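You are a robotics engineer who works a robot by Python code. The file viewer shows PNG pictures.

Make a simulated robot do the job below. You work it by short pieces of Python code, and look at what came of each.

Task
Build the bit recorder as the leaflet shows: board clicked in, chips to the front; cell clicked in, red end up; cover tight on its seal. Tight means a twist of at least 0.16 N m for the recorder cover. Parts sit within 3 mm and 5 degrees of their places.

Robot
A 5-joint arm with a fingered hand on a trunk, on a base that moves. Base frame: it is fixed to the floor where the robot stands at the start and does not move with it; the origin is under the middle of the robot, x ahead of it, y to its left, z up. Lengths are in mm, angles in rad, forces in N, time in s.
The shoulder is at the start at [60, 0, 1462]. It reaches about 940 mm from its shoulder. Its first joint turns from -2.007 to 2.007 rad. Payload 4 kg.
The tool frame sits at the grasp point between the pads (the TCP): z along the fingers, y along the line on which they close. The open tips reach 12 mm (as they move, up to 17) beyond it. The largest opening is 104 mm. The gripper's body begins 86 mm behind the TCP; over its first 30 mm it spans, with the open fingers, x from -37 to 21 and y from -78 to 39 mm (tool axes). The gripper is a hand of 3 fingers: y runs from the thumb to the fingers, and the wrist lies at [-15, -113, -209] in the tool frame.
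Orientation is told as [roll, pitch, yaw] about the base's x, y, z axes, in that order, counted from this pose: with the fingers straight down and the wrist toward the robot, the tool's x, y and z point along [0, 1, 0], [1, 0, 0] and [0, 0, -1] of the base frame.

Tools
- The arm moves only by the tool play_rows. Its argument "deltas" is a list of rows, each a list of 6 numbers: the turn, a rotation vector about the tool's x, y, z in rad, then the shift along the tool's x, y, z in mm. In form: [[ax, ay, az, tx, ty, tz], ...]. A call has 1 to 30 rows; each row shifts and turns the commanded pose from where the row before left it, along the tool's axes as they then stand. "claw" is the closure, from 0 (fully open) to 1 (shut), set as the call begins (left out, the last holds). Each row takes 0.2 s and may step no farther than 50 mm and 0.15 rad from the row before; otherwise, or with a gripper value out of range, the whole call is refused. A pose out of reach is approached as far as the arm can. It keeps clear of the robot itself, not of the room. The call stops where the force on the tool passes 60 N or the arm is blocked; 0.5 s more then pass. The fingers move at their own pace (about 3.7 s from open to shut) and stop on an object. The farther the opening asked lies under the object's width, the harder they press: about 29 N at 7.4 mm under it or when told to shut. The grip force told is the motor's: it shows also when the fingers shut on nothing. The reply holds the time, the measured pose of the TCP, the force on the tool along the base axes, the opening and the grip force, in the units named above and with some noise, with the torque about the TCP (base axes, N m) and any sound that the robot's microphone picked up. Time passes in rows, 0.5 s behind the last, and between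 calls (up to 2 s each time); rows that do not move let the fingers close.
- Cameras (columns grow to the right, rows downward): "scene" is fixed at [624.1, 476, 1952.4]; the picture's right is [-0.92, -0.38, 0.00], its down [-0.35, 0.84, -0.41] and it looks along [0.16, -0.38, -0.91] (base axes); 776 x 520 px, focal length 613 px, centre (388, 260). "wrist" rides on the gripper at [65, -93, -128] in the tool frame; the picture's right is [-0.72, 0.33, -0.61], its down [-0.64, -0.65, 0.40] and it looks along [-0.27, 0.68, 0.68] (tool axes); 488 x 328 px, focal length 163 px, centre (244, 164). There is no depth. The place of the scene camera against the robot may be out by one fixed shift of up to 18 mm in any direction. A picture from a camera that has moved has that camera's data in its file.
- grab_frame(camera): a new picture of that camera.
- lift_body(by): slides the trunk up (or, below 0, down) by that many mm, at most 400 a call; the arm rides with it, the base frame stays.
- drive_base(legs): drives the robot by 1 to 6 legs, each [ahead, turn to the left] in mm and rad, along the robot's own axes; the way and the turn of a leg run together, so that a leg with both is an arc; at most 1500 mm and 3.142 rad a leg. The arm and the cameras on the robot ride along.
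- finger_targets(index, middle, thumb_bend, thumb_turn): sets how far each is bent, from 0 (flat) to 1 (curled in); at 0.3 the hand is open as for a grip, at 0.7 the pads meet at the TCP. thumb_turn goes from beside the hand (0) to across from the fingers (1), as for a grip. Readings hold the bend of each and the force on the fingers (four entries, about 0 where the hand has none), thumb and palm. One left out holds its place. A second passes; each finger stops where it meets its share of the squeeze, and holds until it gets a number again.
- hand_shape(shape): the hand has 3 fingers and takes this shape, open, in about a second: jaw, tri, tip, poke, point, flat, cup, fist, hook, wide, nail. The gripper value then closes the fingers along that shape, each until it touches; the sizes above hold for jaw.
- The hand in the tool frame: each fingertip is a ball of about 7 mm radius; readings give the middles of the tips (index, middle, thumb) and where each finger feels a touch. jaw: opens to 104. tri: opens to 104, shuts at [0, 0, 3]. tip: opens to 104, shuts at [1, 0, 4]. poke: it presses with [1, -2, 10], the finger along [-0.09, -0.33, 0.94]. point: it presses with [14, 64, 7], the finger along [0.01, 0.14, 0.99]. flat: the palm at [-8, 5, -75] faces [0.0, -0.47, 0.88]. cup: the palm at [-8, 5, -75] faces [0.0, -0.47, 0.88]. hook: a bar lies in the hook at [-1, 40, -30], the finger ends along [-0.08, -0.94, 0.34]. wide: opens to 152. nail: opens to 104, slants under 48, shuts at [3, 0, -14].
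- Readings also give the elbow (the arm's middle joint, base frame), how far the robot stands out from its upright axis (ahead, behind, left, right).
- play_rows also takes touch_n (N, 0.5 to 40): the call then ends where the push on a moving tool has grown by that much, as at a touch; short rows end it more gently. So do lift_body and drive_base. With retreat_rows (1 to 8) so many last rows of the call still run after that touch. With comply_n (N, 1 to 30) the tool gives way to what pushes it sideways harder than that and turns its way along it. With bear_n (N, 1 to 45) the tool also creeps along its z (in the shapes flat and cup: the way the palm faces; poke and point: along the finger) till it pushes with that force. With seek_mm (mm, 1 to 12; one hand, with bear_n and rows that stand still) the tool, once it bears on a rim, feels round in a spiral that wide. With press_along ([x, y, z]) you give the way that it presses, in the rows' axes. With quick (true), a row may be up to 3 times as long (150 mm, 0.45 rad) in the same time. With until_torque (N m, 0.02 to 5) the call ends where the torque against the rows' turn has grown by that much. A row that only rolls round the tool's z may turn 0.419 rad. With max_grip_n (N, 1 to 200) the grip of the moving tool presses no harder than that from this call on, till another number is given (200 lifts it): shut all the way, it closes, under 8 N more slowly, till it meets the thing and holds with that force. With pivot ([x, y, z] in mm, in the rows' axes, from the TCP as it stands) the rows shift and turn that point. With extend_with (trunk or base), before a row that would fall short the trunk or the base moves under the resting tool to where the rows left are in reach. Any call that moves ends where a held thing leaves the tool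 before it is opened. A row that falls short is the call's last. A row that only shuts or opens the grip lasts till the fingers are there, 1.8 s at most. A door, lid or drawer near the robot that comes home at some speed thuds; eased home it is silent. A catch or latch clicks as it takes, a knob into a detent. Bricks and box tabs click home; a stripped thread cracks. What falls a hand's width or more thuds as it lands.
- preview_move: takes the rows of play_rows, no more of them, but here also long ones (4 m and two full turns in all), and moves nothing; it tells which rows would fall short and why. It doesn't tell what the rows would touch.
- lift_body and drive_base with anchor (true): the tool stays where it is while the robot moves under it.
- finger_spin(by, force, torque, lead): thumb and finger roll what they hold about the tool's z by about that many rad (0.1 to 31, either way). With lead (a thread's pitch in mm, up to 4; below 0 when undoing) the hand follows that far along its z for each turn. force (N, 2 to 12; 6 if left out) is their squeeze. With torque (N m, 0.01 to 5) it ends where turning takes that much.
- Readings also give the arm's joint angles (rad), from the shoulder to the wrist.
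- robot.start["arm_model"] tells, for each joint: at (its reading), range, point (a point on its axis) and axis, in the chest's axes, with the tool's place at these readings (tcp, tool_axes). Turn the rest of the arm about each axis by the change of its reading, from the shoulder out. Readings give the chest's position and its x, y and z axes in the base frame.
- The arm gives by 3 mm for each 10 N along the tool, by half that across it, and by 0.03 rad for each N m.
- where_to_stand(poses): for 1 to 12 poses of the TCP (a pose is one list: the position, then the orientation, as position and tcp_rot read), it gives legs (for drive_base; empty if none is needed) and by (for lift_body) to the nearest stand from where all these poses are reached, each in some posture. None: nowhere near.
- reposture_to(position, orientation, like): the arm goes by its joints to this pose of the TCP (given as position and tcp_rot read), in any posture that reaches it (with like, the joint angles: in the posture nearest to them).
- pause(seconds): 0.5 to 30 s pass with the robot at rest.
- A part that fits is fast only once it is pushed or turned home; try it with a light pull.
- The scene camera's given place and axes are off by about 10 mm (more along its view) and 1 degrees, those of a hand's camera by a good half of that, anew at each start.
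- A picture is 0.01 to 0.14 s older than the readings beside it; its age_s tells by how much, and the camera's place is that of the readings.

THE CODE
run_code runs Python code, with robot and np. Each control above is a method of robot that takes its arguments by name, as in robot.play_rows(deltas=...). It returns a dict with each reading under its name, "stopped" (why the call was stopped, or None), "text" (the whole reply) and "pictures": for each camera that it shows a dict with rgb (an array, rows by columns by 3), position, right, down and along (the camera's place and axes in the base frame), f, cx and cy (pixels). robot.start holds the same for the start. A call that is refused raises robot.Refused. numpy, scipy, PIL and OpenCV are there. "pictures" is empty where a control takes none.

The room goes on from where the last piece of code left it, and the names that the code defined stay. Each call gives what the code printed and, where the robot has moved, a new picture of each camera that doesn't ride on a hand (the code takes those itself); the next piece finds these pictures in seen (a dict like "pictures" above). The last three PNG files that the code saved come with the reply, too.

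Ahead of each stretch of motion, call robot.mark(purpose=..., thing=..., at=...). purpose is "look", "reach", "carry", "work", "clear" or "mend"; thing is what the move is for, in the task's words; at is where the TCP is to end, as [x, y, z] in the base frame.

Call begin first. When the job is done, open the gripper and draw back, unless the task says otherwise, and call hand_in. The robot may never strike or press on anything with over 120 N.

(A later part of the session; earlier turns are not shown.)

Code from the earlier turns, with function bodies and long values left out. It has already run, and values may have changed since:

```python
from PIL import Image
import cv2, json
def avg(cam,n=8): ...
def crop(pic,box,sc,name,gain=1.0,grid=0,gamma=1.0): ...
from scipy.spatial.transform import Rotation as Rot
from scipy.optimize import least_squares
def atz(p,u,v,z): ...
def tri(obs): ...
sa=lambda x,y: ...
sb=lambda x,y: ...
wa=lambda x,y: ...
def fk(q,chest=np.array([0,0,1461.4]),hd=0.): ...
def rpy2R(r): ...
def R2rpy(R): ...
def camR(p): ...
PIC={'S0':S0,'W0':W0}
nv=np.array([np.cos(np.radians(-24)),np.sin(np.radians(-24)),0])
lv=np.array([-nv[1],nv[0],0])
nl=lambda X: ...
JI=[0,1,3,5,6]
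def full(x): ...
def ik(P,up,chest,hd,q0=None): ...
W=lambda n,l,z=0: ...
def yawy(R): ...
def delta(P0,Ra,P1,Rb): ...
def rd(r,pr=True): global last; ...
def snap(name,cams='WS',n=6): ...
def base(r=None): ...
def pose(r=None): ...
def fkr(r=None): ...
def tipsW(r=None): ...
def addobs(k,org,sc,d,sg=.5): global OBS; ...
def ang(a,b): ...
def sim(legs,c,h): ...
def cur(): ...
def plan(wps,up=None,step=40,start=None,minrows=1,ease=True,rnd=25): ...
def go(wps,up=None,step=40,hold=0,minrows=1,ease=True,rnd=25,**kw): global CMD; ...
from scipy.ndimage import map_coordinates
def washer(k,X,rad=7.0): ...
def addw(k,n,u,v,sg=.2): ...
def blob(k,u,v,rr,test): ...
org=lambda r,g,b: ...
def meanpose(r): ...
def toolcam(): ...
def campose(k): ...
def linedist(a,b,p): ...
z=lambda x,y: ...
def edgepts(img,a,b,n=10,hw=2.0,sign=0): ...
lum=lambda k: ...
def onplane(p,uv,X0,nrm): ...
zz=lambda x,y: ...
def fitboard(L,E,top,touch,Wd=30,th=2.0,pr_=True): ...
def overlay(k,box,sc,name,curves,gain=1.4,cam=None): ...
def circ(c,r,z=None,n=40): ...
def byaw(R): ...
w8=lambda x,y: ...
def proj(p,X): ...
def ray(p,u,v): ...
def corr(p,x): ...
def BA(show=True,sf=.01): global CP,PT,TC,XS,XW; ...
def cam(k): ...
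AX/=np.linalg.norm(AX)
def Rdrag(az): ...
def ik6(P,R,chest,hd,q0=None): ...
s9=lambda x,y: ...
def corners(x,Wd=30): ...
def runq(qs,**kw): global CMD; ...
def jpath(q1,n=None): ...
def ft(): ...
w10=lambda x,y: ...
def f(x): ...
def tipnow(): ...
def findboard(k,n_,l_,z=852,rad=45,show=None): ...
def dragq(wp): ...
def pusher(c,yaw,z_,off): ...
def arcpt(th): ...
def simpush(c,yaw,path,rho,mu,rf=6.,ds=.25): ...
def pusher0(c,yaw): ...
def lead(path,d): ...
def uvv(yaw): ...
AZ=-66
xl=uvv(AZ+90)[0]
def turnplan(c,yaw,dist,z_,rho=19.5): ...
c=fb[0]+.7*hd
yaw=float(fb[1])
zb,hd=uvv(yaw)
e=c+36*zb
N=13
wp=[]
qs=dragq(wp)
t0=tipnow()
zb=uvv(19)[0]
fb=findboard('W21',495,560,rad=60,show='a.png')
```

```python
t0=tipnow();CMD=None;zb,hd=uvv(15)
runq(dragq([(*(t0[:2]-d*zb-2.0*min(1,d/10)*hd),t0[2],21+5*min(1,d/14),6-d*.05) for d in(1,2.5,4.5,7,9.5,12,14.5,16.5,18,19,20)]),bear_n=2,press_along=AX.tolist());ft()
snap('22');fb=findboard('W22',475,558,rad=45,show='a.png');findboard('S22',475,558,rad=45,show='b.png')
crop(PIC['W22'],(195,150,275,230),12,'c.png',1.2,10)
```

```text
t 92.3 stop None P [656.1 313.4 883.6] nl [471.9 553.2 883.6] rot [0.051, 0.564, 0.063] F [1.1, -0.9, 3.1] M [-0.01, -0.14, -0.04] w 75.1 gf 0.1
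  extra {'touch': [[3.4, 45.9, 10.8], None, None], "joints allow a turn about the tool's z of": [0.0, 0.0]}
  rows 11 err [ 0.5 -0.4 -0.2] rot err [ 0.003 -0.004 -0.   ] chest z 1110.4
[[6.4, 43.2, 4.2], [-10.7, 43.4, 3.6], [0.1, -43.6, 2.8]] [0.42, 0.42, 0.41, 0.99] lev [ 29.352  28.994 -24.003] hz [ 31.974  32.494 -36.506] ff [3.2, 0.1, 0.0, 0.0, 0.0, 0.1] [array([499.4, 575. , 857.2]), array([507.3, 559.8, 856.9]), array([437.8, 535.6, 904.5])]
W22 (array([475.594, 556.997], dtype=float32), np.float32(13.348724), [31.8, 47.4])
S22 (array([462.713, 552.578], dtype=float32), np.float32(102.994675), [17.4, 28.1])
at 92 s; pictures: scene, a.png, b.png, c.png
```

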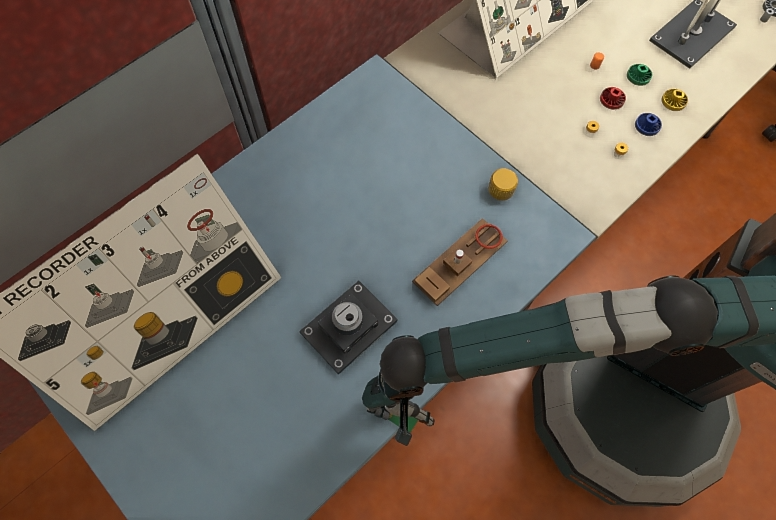

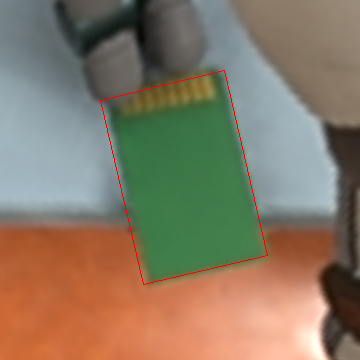

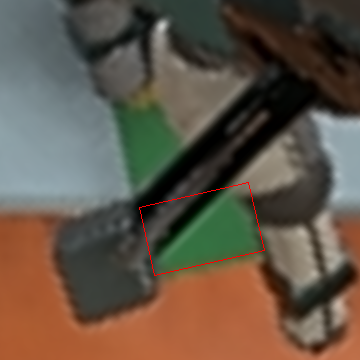

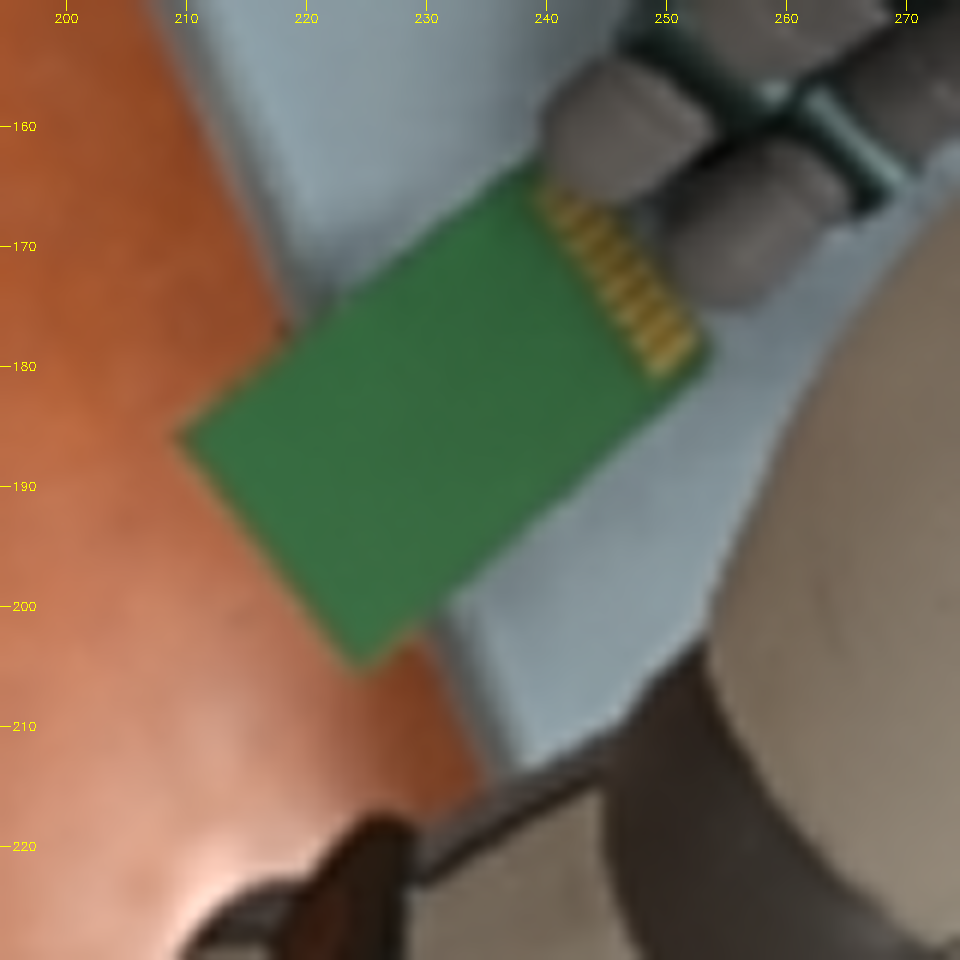

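```python
t0=tipnow();CMD=None;zb,hd=uvv(14)
runq(dragq([(*(t0[:2]-d*zb+2.0*t*hd),t0[2],26+7*t,5) for t,d in((.3,-.3),(.7,-.5),(1,-.3),(1,.6),(1,1.5),(1,2.4),(1,3.2),(1,3.7))]),bear_n=2,press_along=AX.tolist());ft()
snap('23');fb=findboard('W23',475,558,rad=45,show='a.png');findboard('S23',475,558,rad=45,show='b.png')
crop(PIC['W23'],(195,150,275,230),12,'c.png',1.2,10)
```

```text
t 94.3 stop None P [653.1 312.1 885. ] nl [469.7 550.8 885. ] rot [0.036, 0.567, 0.173] F [0.3, -0.2, 0.6] M [0.05, -0.05, -0.03] w 75.1 gf 0.1
  extra {'touch': [[7.2, 46.2, 10.4], None, None], "joints allow a turn about the tool's z of": [0.0, 0.0]}
  rows 8 err [-0.2  0.2  1.3] rot err [-0.001  0.003 -0.003] chest z 1110.3
[[6.4, 43.2, 4.2], [-10.7, 43.4, 3.6], [0.1, -43.6, 2.8]] [0.42, 0.42, 0.41, 0.99] lev [ 29.352  28.994 -24.003] hz [ 31.974  32.494 -36.506] ff [1.3, 0.0, 0.1, 0.0, 0.1, 0.0] [array([494.5, 575.3, 858.5]), array([504.2, 561.2, 858.3]), array([437.8, 529.6, 906.1])]
W23 (array([469.24 , 556.773], dtype=float32), np.float32(16.203796), [31.5, 47.9])
S23 (array([475.855, 562.785], dtype=float32), np.float32(10.375824), [18.9, 30.5])
at 94 s; pictures: scene, a.png, b.png, c.png
```

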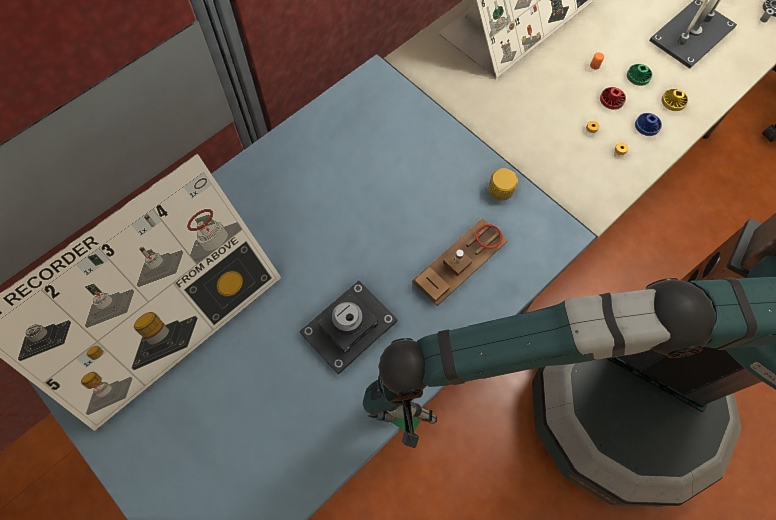

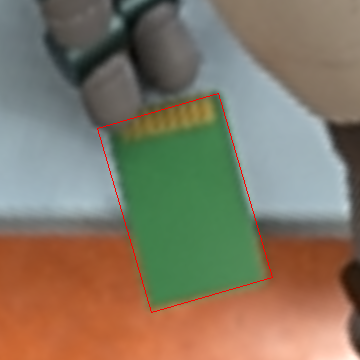

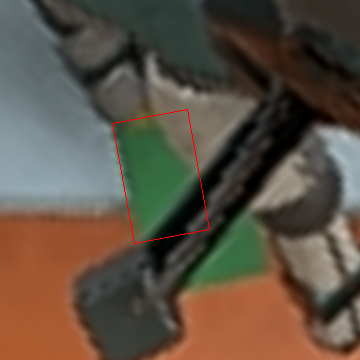

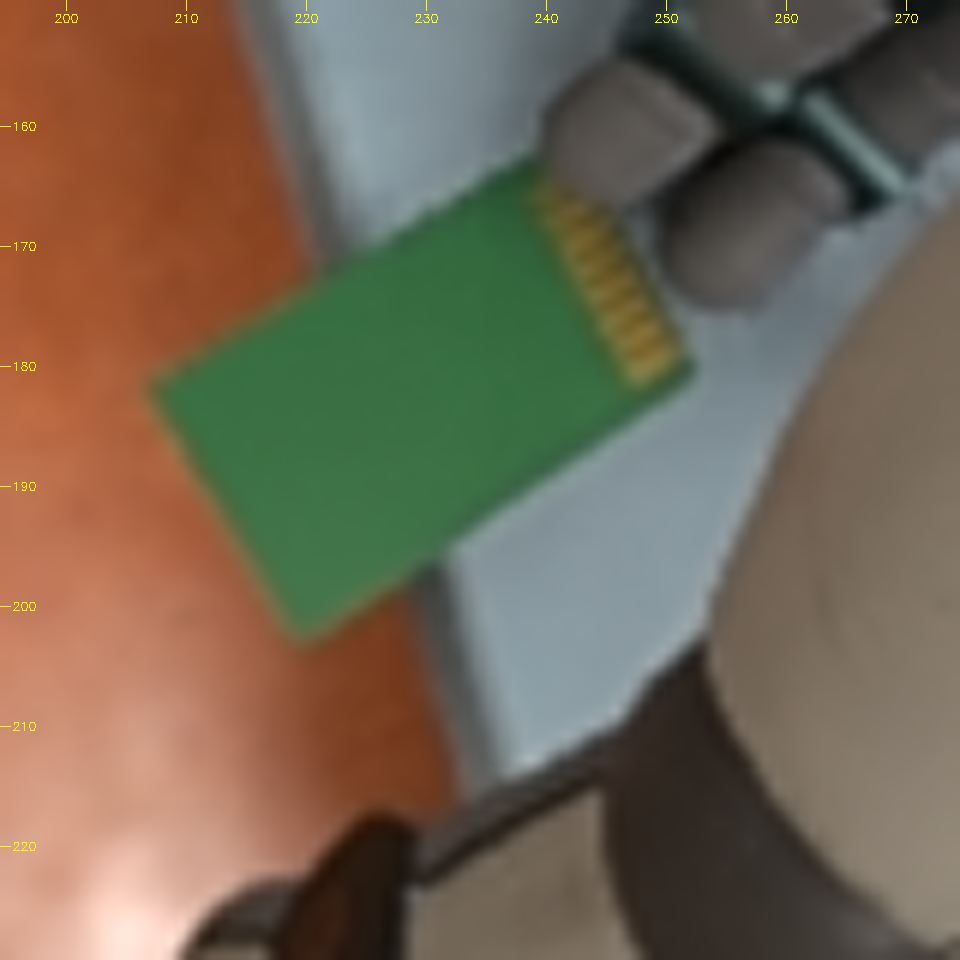

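```python
handmask=np.zeros((328,488),np.uint8);cv2.fillPoly(handmask,[np.array([(236,160),(262,130),(290,112),(420,125),(488,135),(488,328),(430,328),(405,290),(345,255),(326,205),(275,238),(240,252),(205,240),(205,220),(245,200),(252,180)])],1)
def ringscore(k,X,rad):
    g=PIC[k]['rgb'].mean(2);f=lambda r:map_coordinates(g,(proj(cam(k),circ(X,r))-.5)[:,::-1].T,order=1);a,b=f(rad),f(rad*.3);return np.percentile(a,15)/b.mean()
for k in ['W%d'%i for i in range(10,24)]:
    p=corr(PIC[k],XW)
    for n in('w_fr','w_nr','w_nl','w_fl'):
        if (PT[n]-p['position'])@p['along']<50: continue
        uv=proj(p,circ(PT[n],9))
        if uv.min()<2 or uv[:,0].max()>486 or uv[:,1].max()>326 or handmask[uv[:,1].astype(int),uv[:,0].astype(int)].any(): continue
        u,r_=washer(k,PT[n]);X=atz(p,*u,PT[n][2]);sc=ringscore(k,X,r_)
        ok=5.7<r_<6.8 and sc>1.35;print(k,n,u.round(1),round(r_,2),round(sc,2),nl(X-PT[n])[:2],ok)
        if ok: addobs(k,(0,0),1,{n:(*u,.25)})
addobs('W14',(0,0),2.4,dict(tab_fr=(1046,229,.7),tr_fr=(835,160,.6),pl_fr=(431,450,.7)))
BA(['slotL','slotR','hole','celltop','bb_fl','tab_fr','w_nr','w_nl','w_fr','w_fl','ring'])
```

```text
W13 w_fr [110.6 291.1] 6.44 1.23 [1.  0.8] False
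W14 w_fr [180.6 203.9] 6.42 1.9 [-0.5  1.7] True
W14 w_fl [ 91.2 308.7] 6.61 1.37 [-1.7  2.1] True
W15 w_fr [246.7 104.6] 6.27 1.99 [-2.9  1.2] True
W15 w_nr [198.6 159.7] 6.1 1.67 [-2.9  0.9] True
W15 w_nl [85.4 67.8] 6.17 1.48 [-3.7  0.7] True
W16 w_fr [244.6  32. ] 6.4 1.61 [-2.3  1.9] True
W16 w_nr [230.2 107.6] 6.16 1.68 [-1.7  1.7] True
W16 w_nl [93.1 67.2] 6.53 1.72 [-2.4  0.5] True
W17 w_nr [238.8  44.7] 6.41 1.73 [-1.8  3.2] True
W17 w_nl [123.8  87.1] 6.4 1.85 [-2.4  2.3] True
W18 w_nr [258.7  76.5] 6.33 1.82 [0.5 1.1] True
W18 w_nl [150.  113.5] 6.36 1.86 [-0.3  1.3] True
W18 w_fl [102.1  20.1] 6.55 1.75 [-0.5  1.7] True
W19 w_nr [287.9  66.9] 6.32 1.4 [0.5 3.2] True
W19 w_nl [190.6 100.3] 6.29 1.83 [-0.4  2.5] True
W20 w_nr [293.8  59.8] 6.29 1.3 [-0.1  2.7] False
W20 w_nl [198.6  90.7] 6.31 1.8 [-1.1  2.1] True
W21 w_fl [376.   79.1] 58.2 1.01 [72.9 23.8] False
W22 w_fl [372.3  90.9] 45.17 0.86 [31.5 23.1] False
cost 67.2 XS [ 0.223 12.586 -5.291 -0.006  0.004  0.01  -0.005 -0.   ] XW [ 0.825  4.423  0.707 -0.005  0.014 -0.006  0.003 -0.001] sdW [0.478 0.539 1.096 0.002 0.001 0.001 0.004 0.001]
bb_fl [642.7 359.5 870.5] [0.5 0.5 0.8] S0:0.3 W3:0.5 W4:0.4 W5:0.2 W7:0.2 W8:0.5
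celltop [613.9 270.3 903.9] [0.7 0.7 1.1] S0:0.5 W0:0.2 W1:0.3 W8:0.2
hole [659.6 508.8 924.3] [0.6 0.5 1.1] W8:0.1 S0:0.1
ring [607.  186.7 867.5] [0.7 0.8 2. ] S0:0.4 W0:0.1 W1:0.4 W10:0.0
slotL [676.7 523.7 924.3] [0.7 0.6 1.1] W8:0.1 S0:0.2
slotR [676.3 493.  924.3] [0.7 0.6 1.1] W8:0.1 S0:0.2
tab_fr [460.7  22.6 850.3] [1.5 1.4 1.5] S0:1.0 W0:0.5 W14:0.2
w_fl [710.1 570.9 864. ] [0.6 0.6 0.8] S0:0.1 W2:0.1 W14:0.1 W18:0.0
w_fr [708.2 446.7 863.8] [0.5 0.5 0.8] S0:0.1 W3:0.1 W4:0.0 W8:0.3 W14:0.1 W15:0.0 W16:0.1
w_nl [626.1 572.1 863.9] [0.5 0.5 0.8] S0:0.1 W2:0.3 W8:0.3 W15:0.1 W16:0.1 W17:0.0 W18:0.0 W19:0.0 W20:0.0
w_nr [624.4 447.9 863.8] [0.4 0.4 0.8] S0:0.1 W3:0.0 W4:0.2 W8:0.3 W15:0.0 W16:0.1 W17:0.1 W18:0.1 W19:0.2
at 94 s; pictures: none, as the robot has not moved
```

```python
def tabedge(k,ls,z=850.4):
    p=cam(k);out=[]
    for l_ in ls:
        ns=np.arange(460,476,.1);pr=0
        for dl in(-2,0,2):
            uv=proj(p,np.array([W(n_,l_+dl,z) for n_ in ns]))-.5;pr=pr+map_coordinates(PIC[k]['rgb'][...,1],uv[:,::-1].T,order=3)
        out.append(ns[np.gradient(pr).argmax()])
    print(k,'edge',np.round(out,1))
for k in('W21','W22','W23'): tabedge(k,(585,595,605,615))
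tabedge('W17',(525,545,565,585));tabedge('S0',(500,530,560,590,620))
findboard('W23',475,558,852.5)
t0=tipnow();CMD=None;zb,hd=uvv(16)
runq(dragq([(*(t0[:2]+d*zb),t0[2]+dz,33,5) for d,dz in((1,.3),(2.5,1.2),(3.5,2.5))]))
snap('24');fb=findboard('W24',475,558,852.5,rad=45,show='a.png');tabedge('W24',(585,595,605,615));findboard('S24',475,558,852.5,rad=45,show='b.png')
```

```text
W21 edge [469.7 469.3 469.2 469.4]
W22 edge [468.2 468.5 468.6 468.9]
W23 edge [467.1 467.2 467.3 467.6]
W17 edge [468.2 468.5 468.7 469.1]
S0 edge [466.4 469.7 465.4 465.8 466.1]
W23 (array([470.146, 556.69 ], dtype=float32), np.float32(16.007462), [31.7, 48.1])
t 95.2 stop None P [655.4 309.9 885.6] nl [472.7 549.7 885.6] rot [0.033, 0.568, 0.181] F [-0.2, 0.3, 0.8] M [0.06, 0.0, 0.05] w 75.2 gf 0.1
  extra {"joints allow a turn about the tool's z of": [0.0, 0.0]}
  rows 3 err [ 0.  -1.3 -1.5] rot err [-0.003  0.003  0.006] chest z 1110.3
W24 (array([471.456, 556.231], dtype=float32), np.float32(13.366913), [32.0, 47.9])
W24 edge [467.7 468.  468.2 463.9]
S24 (array([476.717, 563.422], dtype=float32), np.float32(9.926315), [19.2, 31.1])
at 95 s; pictures: scene, a.png, b.png
```

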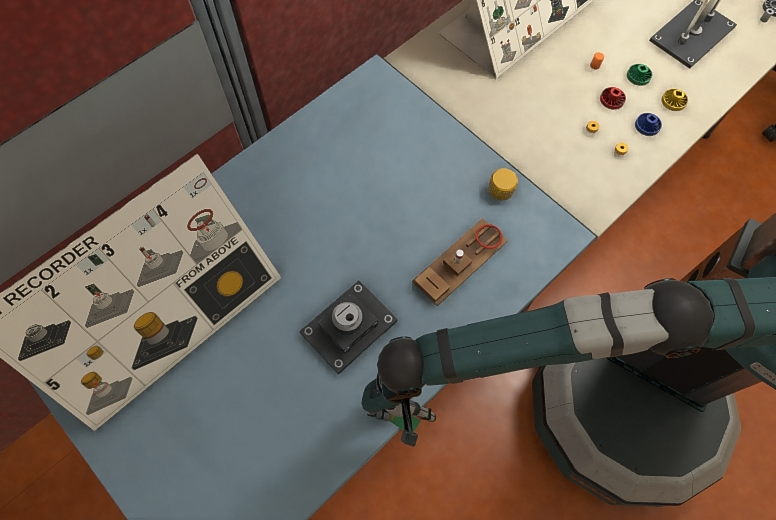

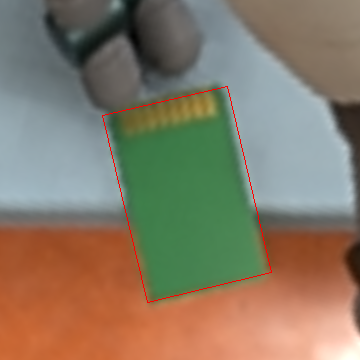

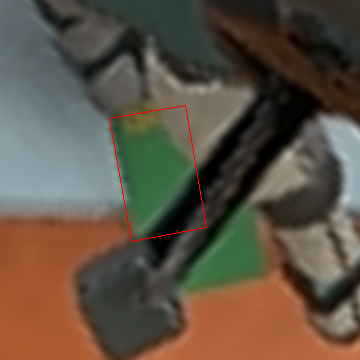

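```python
def checkpath(rows,P,R):
    pts=np.array([[6,45,12],[-15,45,12],[0,-45,12],[-37,39,-86],[-37,-78,-86],[21,-78,-116],[65,-108,-128],[-60,-113,-209],[-15,-158,-209]]);m=[]
    for r_ in rows:
        P=P+R@r_[3:];R=R@Rot.from_rotvec(r_[:3]).as_matrix();X=P+pts@R.T
        m.append(np.hypot(np.clip(467-X@nv,0,None),np.clip(X[:,2]-850,0,None)).min())
    return np.round(m)
be=np.radians(2);upP=np.array([0,np.cos(be),-np.sin(be)])
CMD=None;P0=nl(cur()[0])
wps=[W(P0[0]+2,P0[1],P0[2]+45),W(415,580,915),W(420,575,853.5)]
ch,h=base();q=np.array(last['joint angles']);qe,e=ik(wps[-1],upP,ch,h,[.85,1.55,0,1.3,0,-1.95,0]);print(qe,e)
def ikpr(P,pit,rol,q):
    ch,h=base();f=lambda x:fk([x[0],x[1],0,x[2],0,pit-x[1]-x[2],rol],ch,h)[0]-P
    so=least_squares(f,np.array(q)[[0,1,3]]);x=so.x;assert so.cost<.1;return np.array([x[0],x[1],0,x[2],0,pit-x[1]-x[2],rol])
from scipy.interpolate import PchipInterpolator as Pchip
pit=lambda q:q[1]+q[3]+q[5]
K=Pchip([0,3,8,15,21],[np.r_[cur()[0],pit(q),q[6]],np.r_[W(P0[0]+3,P0[1],P0[2]+22),pit(q)-.03,q[6]],np.r_[W(450,565,925),pit(q)-.5,q[6]*.7],np.r_[W(415,578,895),pit(qe)+.65,.05],np.r_[wps[-1],pit(qe),qe[6]]])
qs=[]
for i in range(1,22): k=K(i);q=ikpr(k[:3],k[3],k[4],q);qs.append(q)
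T=[cur()]+[fk(q,ch,h) for q in qs];rows=np.array([delta(*T[i],*T[i+1]) for i in range(21)]);print(np.linalg.norm(rows[:,:3],axis=1).max(),checkpath(rows,*cur()),min(q[3] for q in qs))
runq(qs,claw=.72,max_grip_n=7);ft();print(last['joint angles'])
snap('25');findboard('S25',475,558,852.5,rad=60,show='b.png')
crop(PIC['W25'],(170,90,330,250),6,'a.png',1.4,10)
```

```text
[ 0.782  1.533  0.     1.394  0.    -1.967  0.   ] 3.3037470264202495e-13
0.15055780544330485 [10. 18. 24. 30. 37. 45. 52. 58. 62. 65. 68. 70. 69. 67. 64. 60. 57. 54. 50. 46. 42.] 0.6655780380981644
t 99.9 stop None P [616.5 354.8 853.1] nl [418.9 574.9 853.1] rot [0.087, -1.541, 0.531] F [0.2, 0.4, -0.2] M [0.03, -0.04, 0.0] w 30.2 gf 0.0
  extra {"joints allow a turn about the tool's z of": [0.0, 0.0]}
  rows 21 err [-1.1 -0.5 -0.9] rot err [ 0.005 -0.002  0.003] chest z 1110.4
[[5.1, 22.3, 4.3], [-12.1, 20.9, 4.0], [0.9, -23.4, 2.5]] [0.59, 0.59, 0.58, 1.0] lev [ 16.854  15.773 -12.086] hz [ 15.222  14.284 -20.193] ff [0.0, 0.0, 0.0, 0.1, 0.0, 0.0] [array([417.1, 581.7, 875.3]), array([431.7, 572.7, 873.8]), array([419. , 576.9, 829.6])]
[0.782, 1.539, 0.0, 1.389, 0.0, -1.972, 0.003]
S25 (array([471.95 , 556.231], dtype=float32), np.float32(12.907425), [31.5, 48.4])
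at 100 s; pictures: scene, b.png, a.png
```

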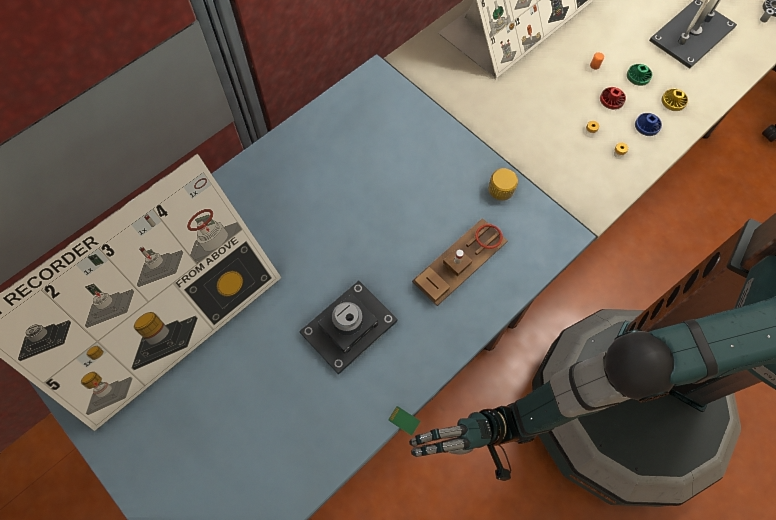

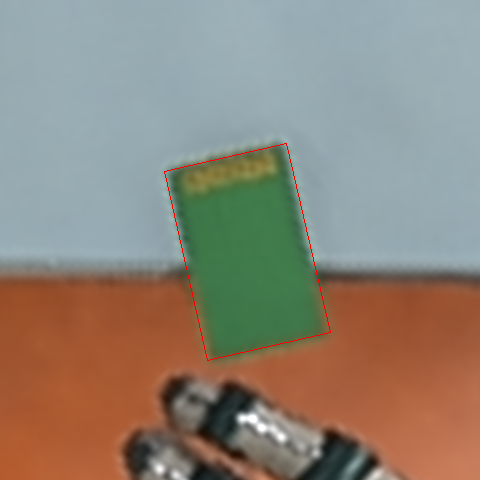

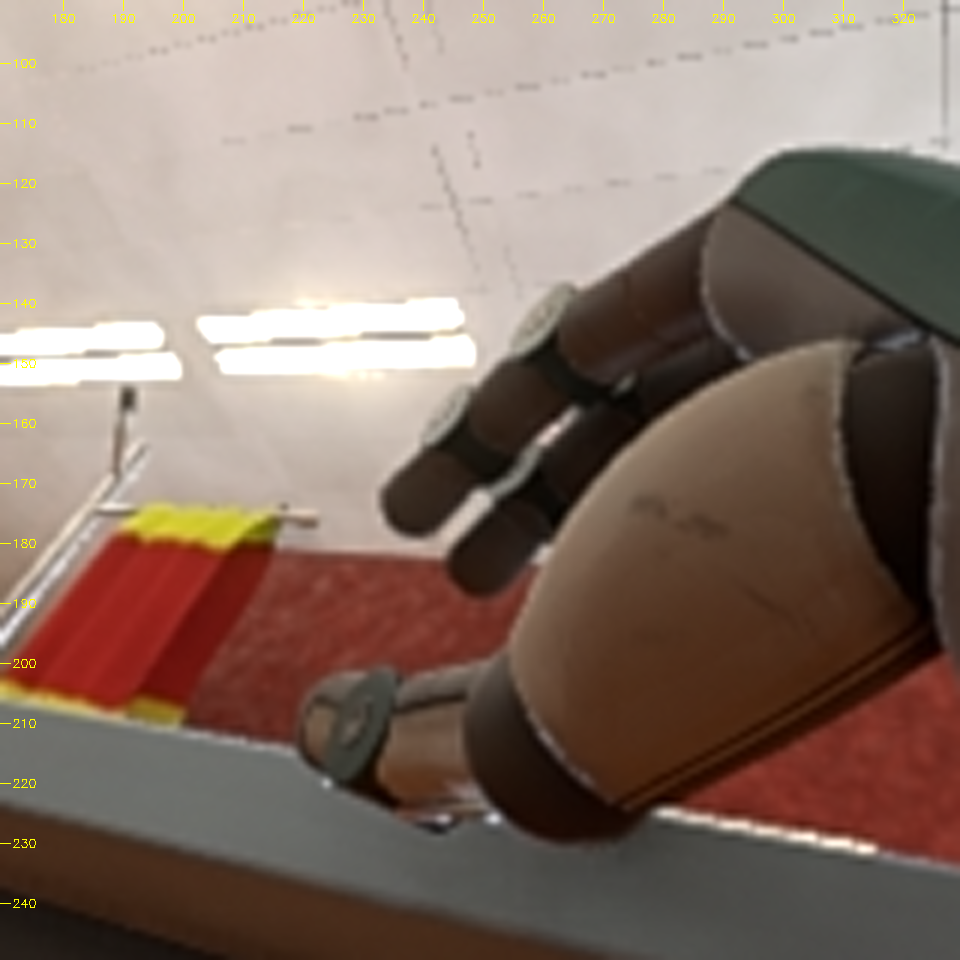

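```python
Gp=W(457.8,552,853.2);robot.mark(purpose='mend',thing='board',at=Gp.tolist())
go([W(448,558,853.2)],upP,step=10)
go([Gp],upP,step=2.5,touch_n=2);ft();print(last['joint angles'])
snap('26');findboard('S26',475,558,852.5,rad=60,show='b.png')
crop(PIC['W26'],(195,145,295,245),10,'a.png',1.5,10)
```

```text
t 101.2 stop None P [635.2 328.7 853. ] nl [446.6 558.6 853. ] rot [0.036, -1.539, 0.53] F [-1.1, -0.5, -0.5] M [0.01, -0.03, 0.02] w 30.2 gf 0.2
  extra {"joints allow a turn about the tool's z of": [0.0, 0.0]}
  rows 5 aim [636.227 327.54  853.2  ] err [-1.107  1.235 -0.149] rot err [ 0.003 -0.002  0.002] chest z 1110.4
t 102.8 stop None P [642.8 318.9 853.1] nl [457.5 552.8 853.1] rot [0.045, -1.539, 0.506] F [-2.3, 0.5, -0.4] M [-0.02, 0.02, -0.03] w 30.2 gf 0.0
  extra {'touch': [None, None, [-5.3, -24.0, 12.6]], "joints allow a turn about the tool's z of": [0.0, 0.0]}
  rows 6 aim [642.74  318.073 853.2  ] err [-0.156  0.718  0.12 ] rot err [ 0.003 -0.002  0.002] chest z 1110.4
[[5.1, 22.3, 4.3], [-12.1, 20.9, 4.0], [0.9, -23.4, 2.5]] [0.59, 0.59, 0.58, 1.0] lev [ 16.854  15.773 -12.086] hz [ 15.222  14.284 -20.193] ff [0.1, 0.1, 0.0, 0.0, 1.2, 0.1] [array([456.2, 559.8, 875.3]), array([470.2, 549.8, 873.8]), array([457.7, 554.8, 829.6])]
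[0.848, 1.536, 0.0, 1.389, 0.0, -1.969, 0.002]
S26 (array([472.146, 556.51 ], dtype=float32), np.float32(15.502548), [31.2, 48.9])
at 103 s; pictures: scene, b.png, a.png
```

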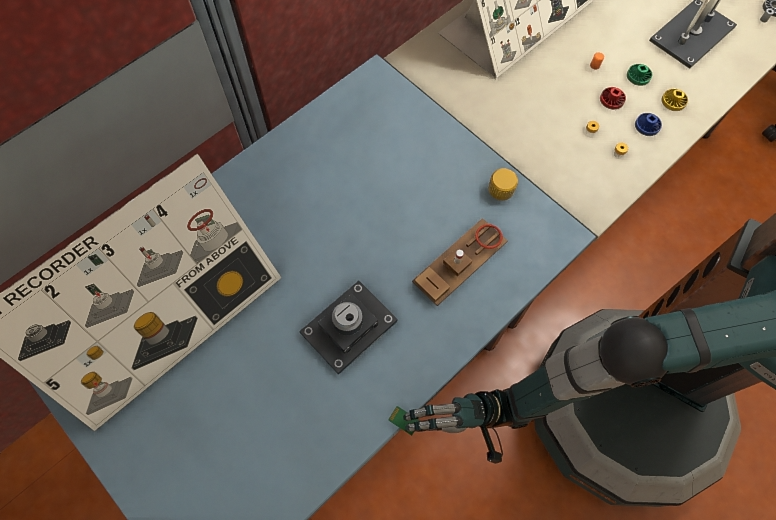

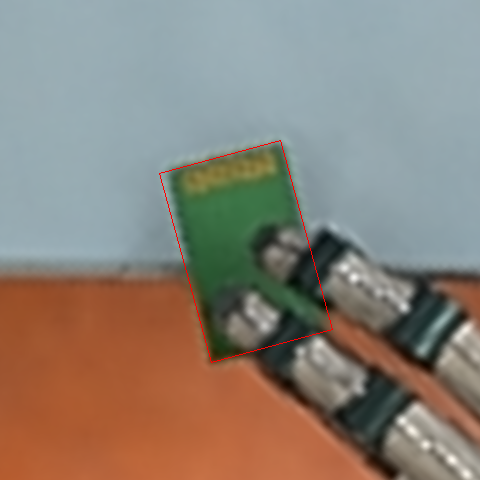

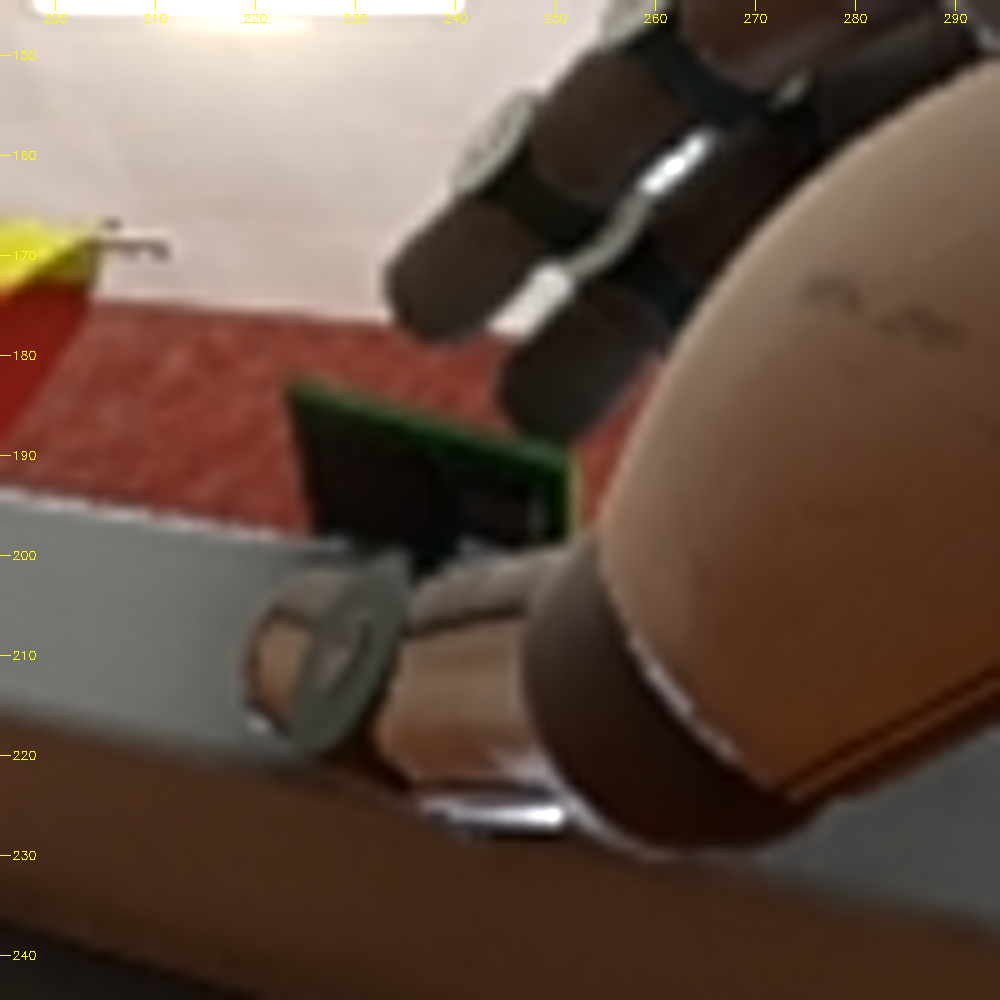

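```python
Gp=W(456.8,551.3,853.2)
go([Gp],upP,claw=1.0,max_grip_n=7,hold=3);ft()
snap('27');findboard('S27',475,558,852.5,rad=60,show='b.png')
crop(PIC['W27'],(195,145,295,245),10,'a.png',1.5,10,.7)
```

```text
t 104.1 stop None P [641.8 318.6 853. ] nl [456.7 552.1 853. ] rot [0.051, -1.537, 0.499] F [-1.1, -0.3, 0.4] M [0.03, -0.02, -0.02] w 4.6 gf 0.1
  extra {'mean force': [-0.26, 0.29, -0.07], 'touch': [None, [-10.0, -0.2, 5.6], [-1.8, -5.0, 3.8]], "joints allow a turn about the tool's z of": [0.0, 0.0]}
  rows 4 aim [641.541 317.84  853.2  ] err [-0.239  1.062 -0.474] rot err [ 0.002 -0.     0.002] chest z 1110.4
[[6.3, 9.4, 3.2], [-11.1, 6.8, 3.6], [0.8, -10.6, 2.3]] [0.68, 0.7, 0.68, 1.0] lev [ 8.212  6.968 -4.542] hz [ 5.581  3.264 -9.85 ] ff [0.1, 0.5, 0.0, 0.1, 0.6, 0.1] [array([453.5, 558.6, 862.3]), array([468.1, 549. , 859.7]), array([457.2, 554.2, 842.3])]
S27 (array([477.461, 558.011], dtype=float32), np.float32(12.183746), [30.0, 37.5])
at 104 s; pictures: scene, b.png, a.png
```

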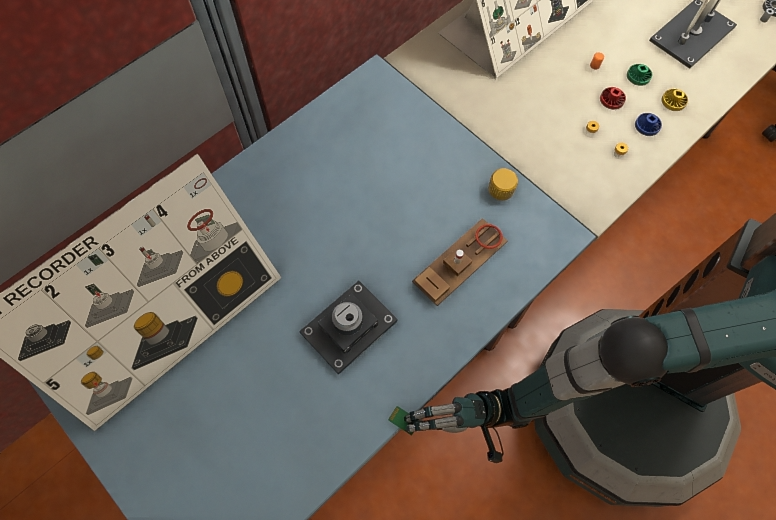

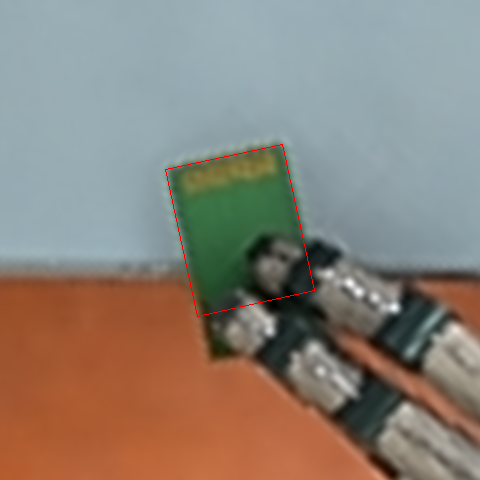

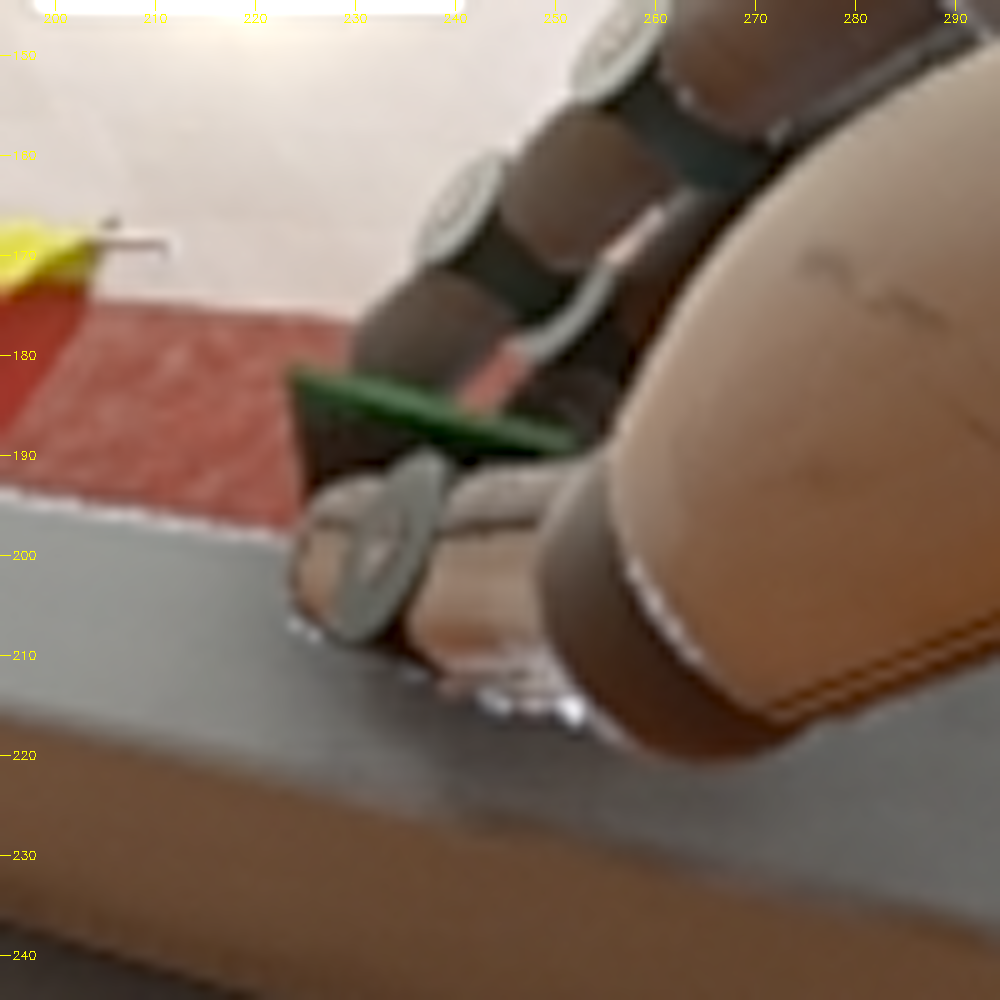

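```python
def strip(keys,box,sc,name,gain=1.5,gamma=.7):
    ims=[cv2.resize(PIC[k]['rgb'][box[1]:box[3],box[0]:box[2]].astype(np.float32),None,fx=sc,fy=sc,interpolation=cv2.INTER_CUBIC) for k in keys]
    Image.fromarray((255*((np.hstack(ims)*gain).clip(0,255)/255)**gamma).astype(np.uint8)).save(name)
rd(robot.pause(seconds=1));ft();snap('28')
rd(robot.pause(seconds=1.5));ft();snap('29')
strip(['W28','W29'],(215,170,265,220),12,'a.png');findboard('S28',475,558,852.5,rad=45,show='b.png');findboard('S29',475,558,852.5,rad=45,show='c.png')
```

```text
t 105.1 stop None P [641.6 318.6 853.2] nl [456.5 552.  853.2] rot [0.033, -1.54, 0.518] F [-1.1, -0.1, 0.6] M [-0.01, -0.03, -0.01] w 0.8 gf 4.9
  extra {'mean force': [-0.6, 0.15, 0.3], 'touch': [[5.9, 2.6, 3.6], [-10.3, 0.6, 3.6], [-1.2, -3.8, 4.1]]}
[[6.7, 6.6, 3.0], [-11.4, 5.4, 4.3], [0.0, -9.2, 2.9]] [0.7, 0.7, 0.69, 1.0] lev [ 6.367  6.685 -3.221] hz [ 3.466  1.725 -9.093] ff [2.7, 3.5, 0.1, 0.1, 6.4, 0.1] [array([452.8, 558.4, 859.7]), array([468.5, 549.3, 858.5]), array([458. , 554.2, 843.9])]
t 106.6 stop None P [641.6 318.6 853.1] nl [456.5 552.  853.1] rot [0.038, -1.538, 0.512] F [-0.3, -0.5, -0.4] M [-0.01, 0.0, 0.0] w 0.2 gf 4.9
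  extra {'mean force': [-0.63, -0.21, 0.6], 'touch': [[6.3, 1.2, 3.4], [-11.1, 1.4, 4.1], [-1.0, -4.2, 3.8]]}
[[5.9, 6.7, 3.9], [-11.4, 5.4, 4.3], [0.0, -9.2, 2.9]] [0.7, 0.7, 0.69, 1.0] lev [ 7.146  6.685 -3.221] hz [ 3.004  1.725 -9.093] ff [2.1, 3.5, 0.0, 0.0, 5.8, 0.0] [array([454. , 558.7, 859.7]), array([468.5, 549.2, 858.3]), array([458. , 554.2, 843.8])]
S28 (array([476.992, 556.654], dtype=float32), np.float32(9.6887665), [30.0, 39.1])
S29 (array([476.984, 556.813], dtype=float32), np.float32(9.03952), [29.6, 38.1])
at 107 s; pictures: scene, a.png, b.png, c.png
```

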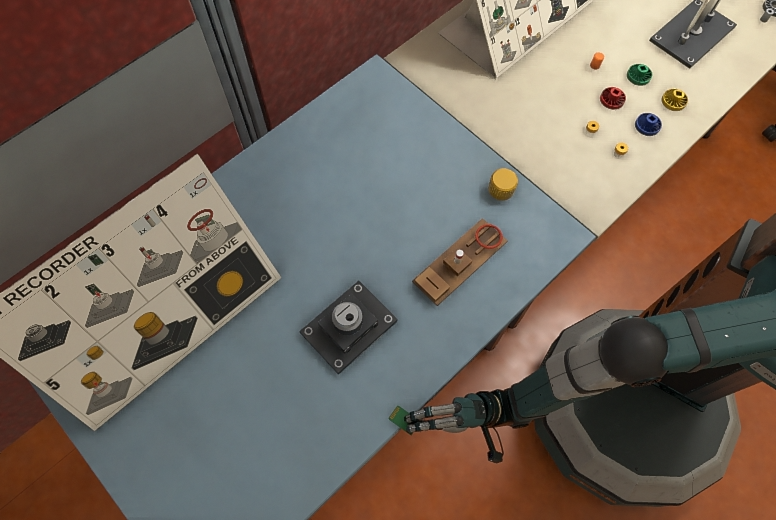

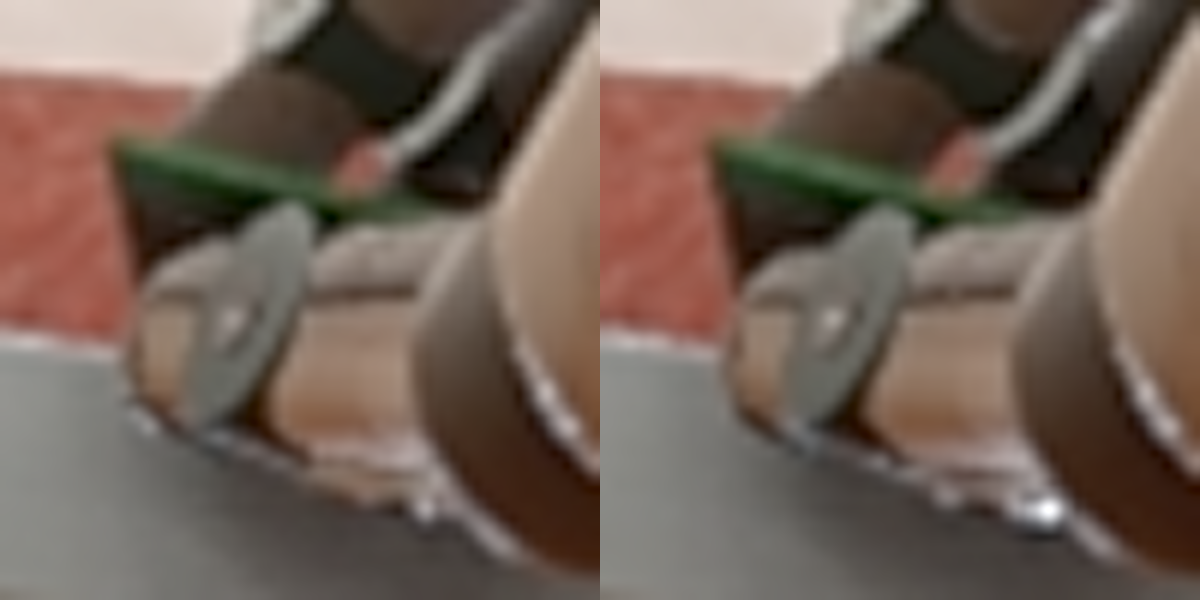

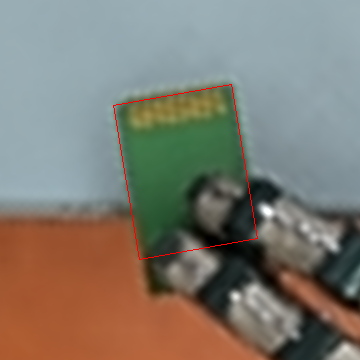

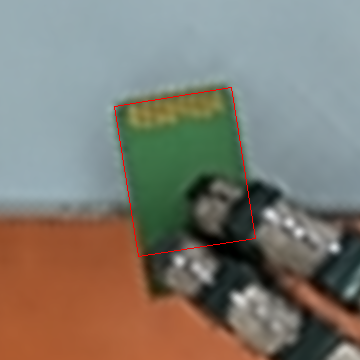

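```python
LB=48.
zb,hd=uvv(9.2);zb3=zb[0]*nv+zb[1]*lv;Rw=np.array([np.cross([0,0,1],zb3),[0,0,1],zb3]).T
goldmid=np.array([476.98,556.8])+19.3*zb
P,R=cur();Rb=R.T@Rw;tb=R.T@(W(*(goldmid-LB*zb),851.6)-P);print(tb,Rb);tb0,Rb0=tb.copy(),Rb.copy()
def insq(X,tb,Rb,yaw=-.55,q0=None):
    # board's lower edge centre at X, face square and upright; the in-plane lean is what is left
    ch,h=base();a=np.radians(yaw-24);nrm=np.array([np.cos(a),np.sin(a),0])
    def f(x):
        p,R=fk(full(x),ch,h);return np.r_[p+R@(tb+Rb@[0,0,LB])-X,300*(R@Rb[:,1]-nrm)]
    so=least_squares(f,[1.14,.9,1.3,0,.85] if q0 is None else np.array(q0)[JI]);q=full(so.x);assert so.cost<.1
    v=fk(q,ch,h)[1]@Rb[:,2];return q,np.degrees(np.arctan2(v@lv,-v[2]))
SL=(PT['slotL']+PT['slotR'])/2
qe,lean=insq(SL+[0,0,14],tb,Rb);print(qe,lean);ch,h=base();Pe=fk(qe,ch,h)[0]
q=np.array(last['joint angles']);P0=nl(CMD[0]);robot.mark(purpose='carry',thing='board',at=Pe.tolist())
K=Pchip([0,3,8,14,21],[np.r_[CMD[0],pit(q),q[6]],np.r_[W(P0[0],P0[1],P0[2]+14),pit(q)+.04,q[6]],np.r_[W(474,548,910),pit(q)+.5,.1],np.r_[W(570,528,966),pit(q)+1.05,.55],np.r_[Pe,pit(qe),qe[6]]])
qs=[]
for i in list(range(1,20))+[19.8,20.5,21]: k=K(i);q=ikpr(k[:3],k[3],k[4],q);qs.append(q)
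T=[CMD]+[fk(q,ch,h) for q in qs];rows=np.array([delta(*T[i],*T[i+1]) for i in range(len(qs))]);print(np.linalg.norm(rows[:,:3],axis=1).max())
pts=np.array([[0,-18,0],[-5,-30,-12],[-10,-45,-40],[-15,-62,-65],[-37,-78,-86],[-37,-78,-116],[65,-108,-128],[-60,-113,-209],[-15,-158,-209]])
cl=[np.hypot(np.clip(468-(p+pts@R.T)@nv,0,None),np.clip((p+pts@R.T)[:,2]-850,0,None)).min().round() for p,R in T];print(np.array(cl));assert min(cl)>5
runq(qs);ft();snap('30')
crop(PIC['W30'],(195,160,295,260),10,'a.png',1.3,10)
crop(PIC['S30'],(315,275,385,345),14,'b.png',1.3,10)
```

```text
[ 6.163 -1.199 -3.718] [[ 0.69   0.001 -0.724]
 [ 0.023  0.999  0.024]
 [ 0.723 -0.033  0.69 ]]
[1.137 0.901 0.    1.204 0.    0.198 0.89 ] -11.038273171306663
0.13978359868952805
[ 12.  12.  12.  12.  13.  15.  21.  30.  40.  52.  66.  80.  93. 103. 109. 114. 118. 121. 124. 127. 128. 129. 129.]
t 111.4 stop None P [828.1 195.4 978. ] nl [677.  515.3 978. ] rot [0.619, 0.029, -0.41] F [1.0, -0.5, -0.2] M [-0.01, 0.02, -0.01] w 0.2 gf 4.9
  extra {'touch': [[6.9, 2.1, 3.0], [-11.1, 0.6, 4.0], [0.5, -2.7, 3.0]], "joints allow a turn about the tool's z of": [0.0, 0.0]}
  rows 22 err [-0.9  0.6 -1.2] rot err [ 0.002  0.001 -0.   ] chest z 1110.4
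[[6.2, 7.3, 3.0], [-11.4, 5.4, 4.3], [0.0, -9.2, 2.9]] [0.7, 0.7, 0.69, 1.0] lev [ 6.789  6.685 -3.221] hz [ 4.025  1.725 -9.093] ff [2.9, 2.2, 0.0, 0.0, 5.1, 0.1] [array([684.3, 522.2, 978.9]), array([682.2, 508.6, 967.7]), array([667.8, 516.9, 975.9])]
at 111 s; pictures: scene, a.png, b.png
```

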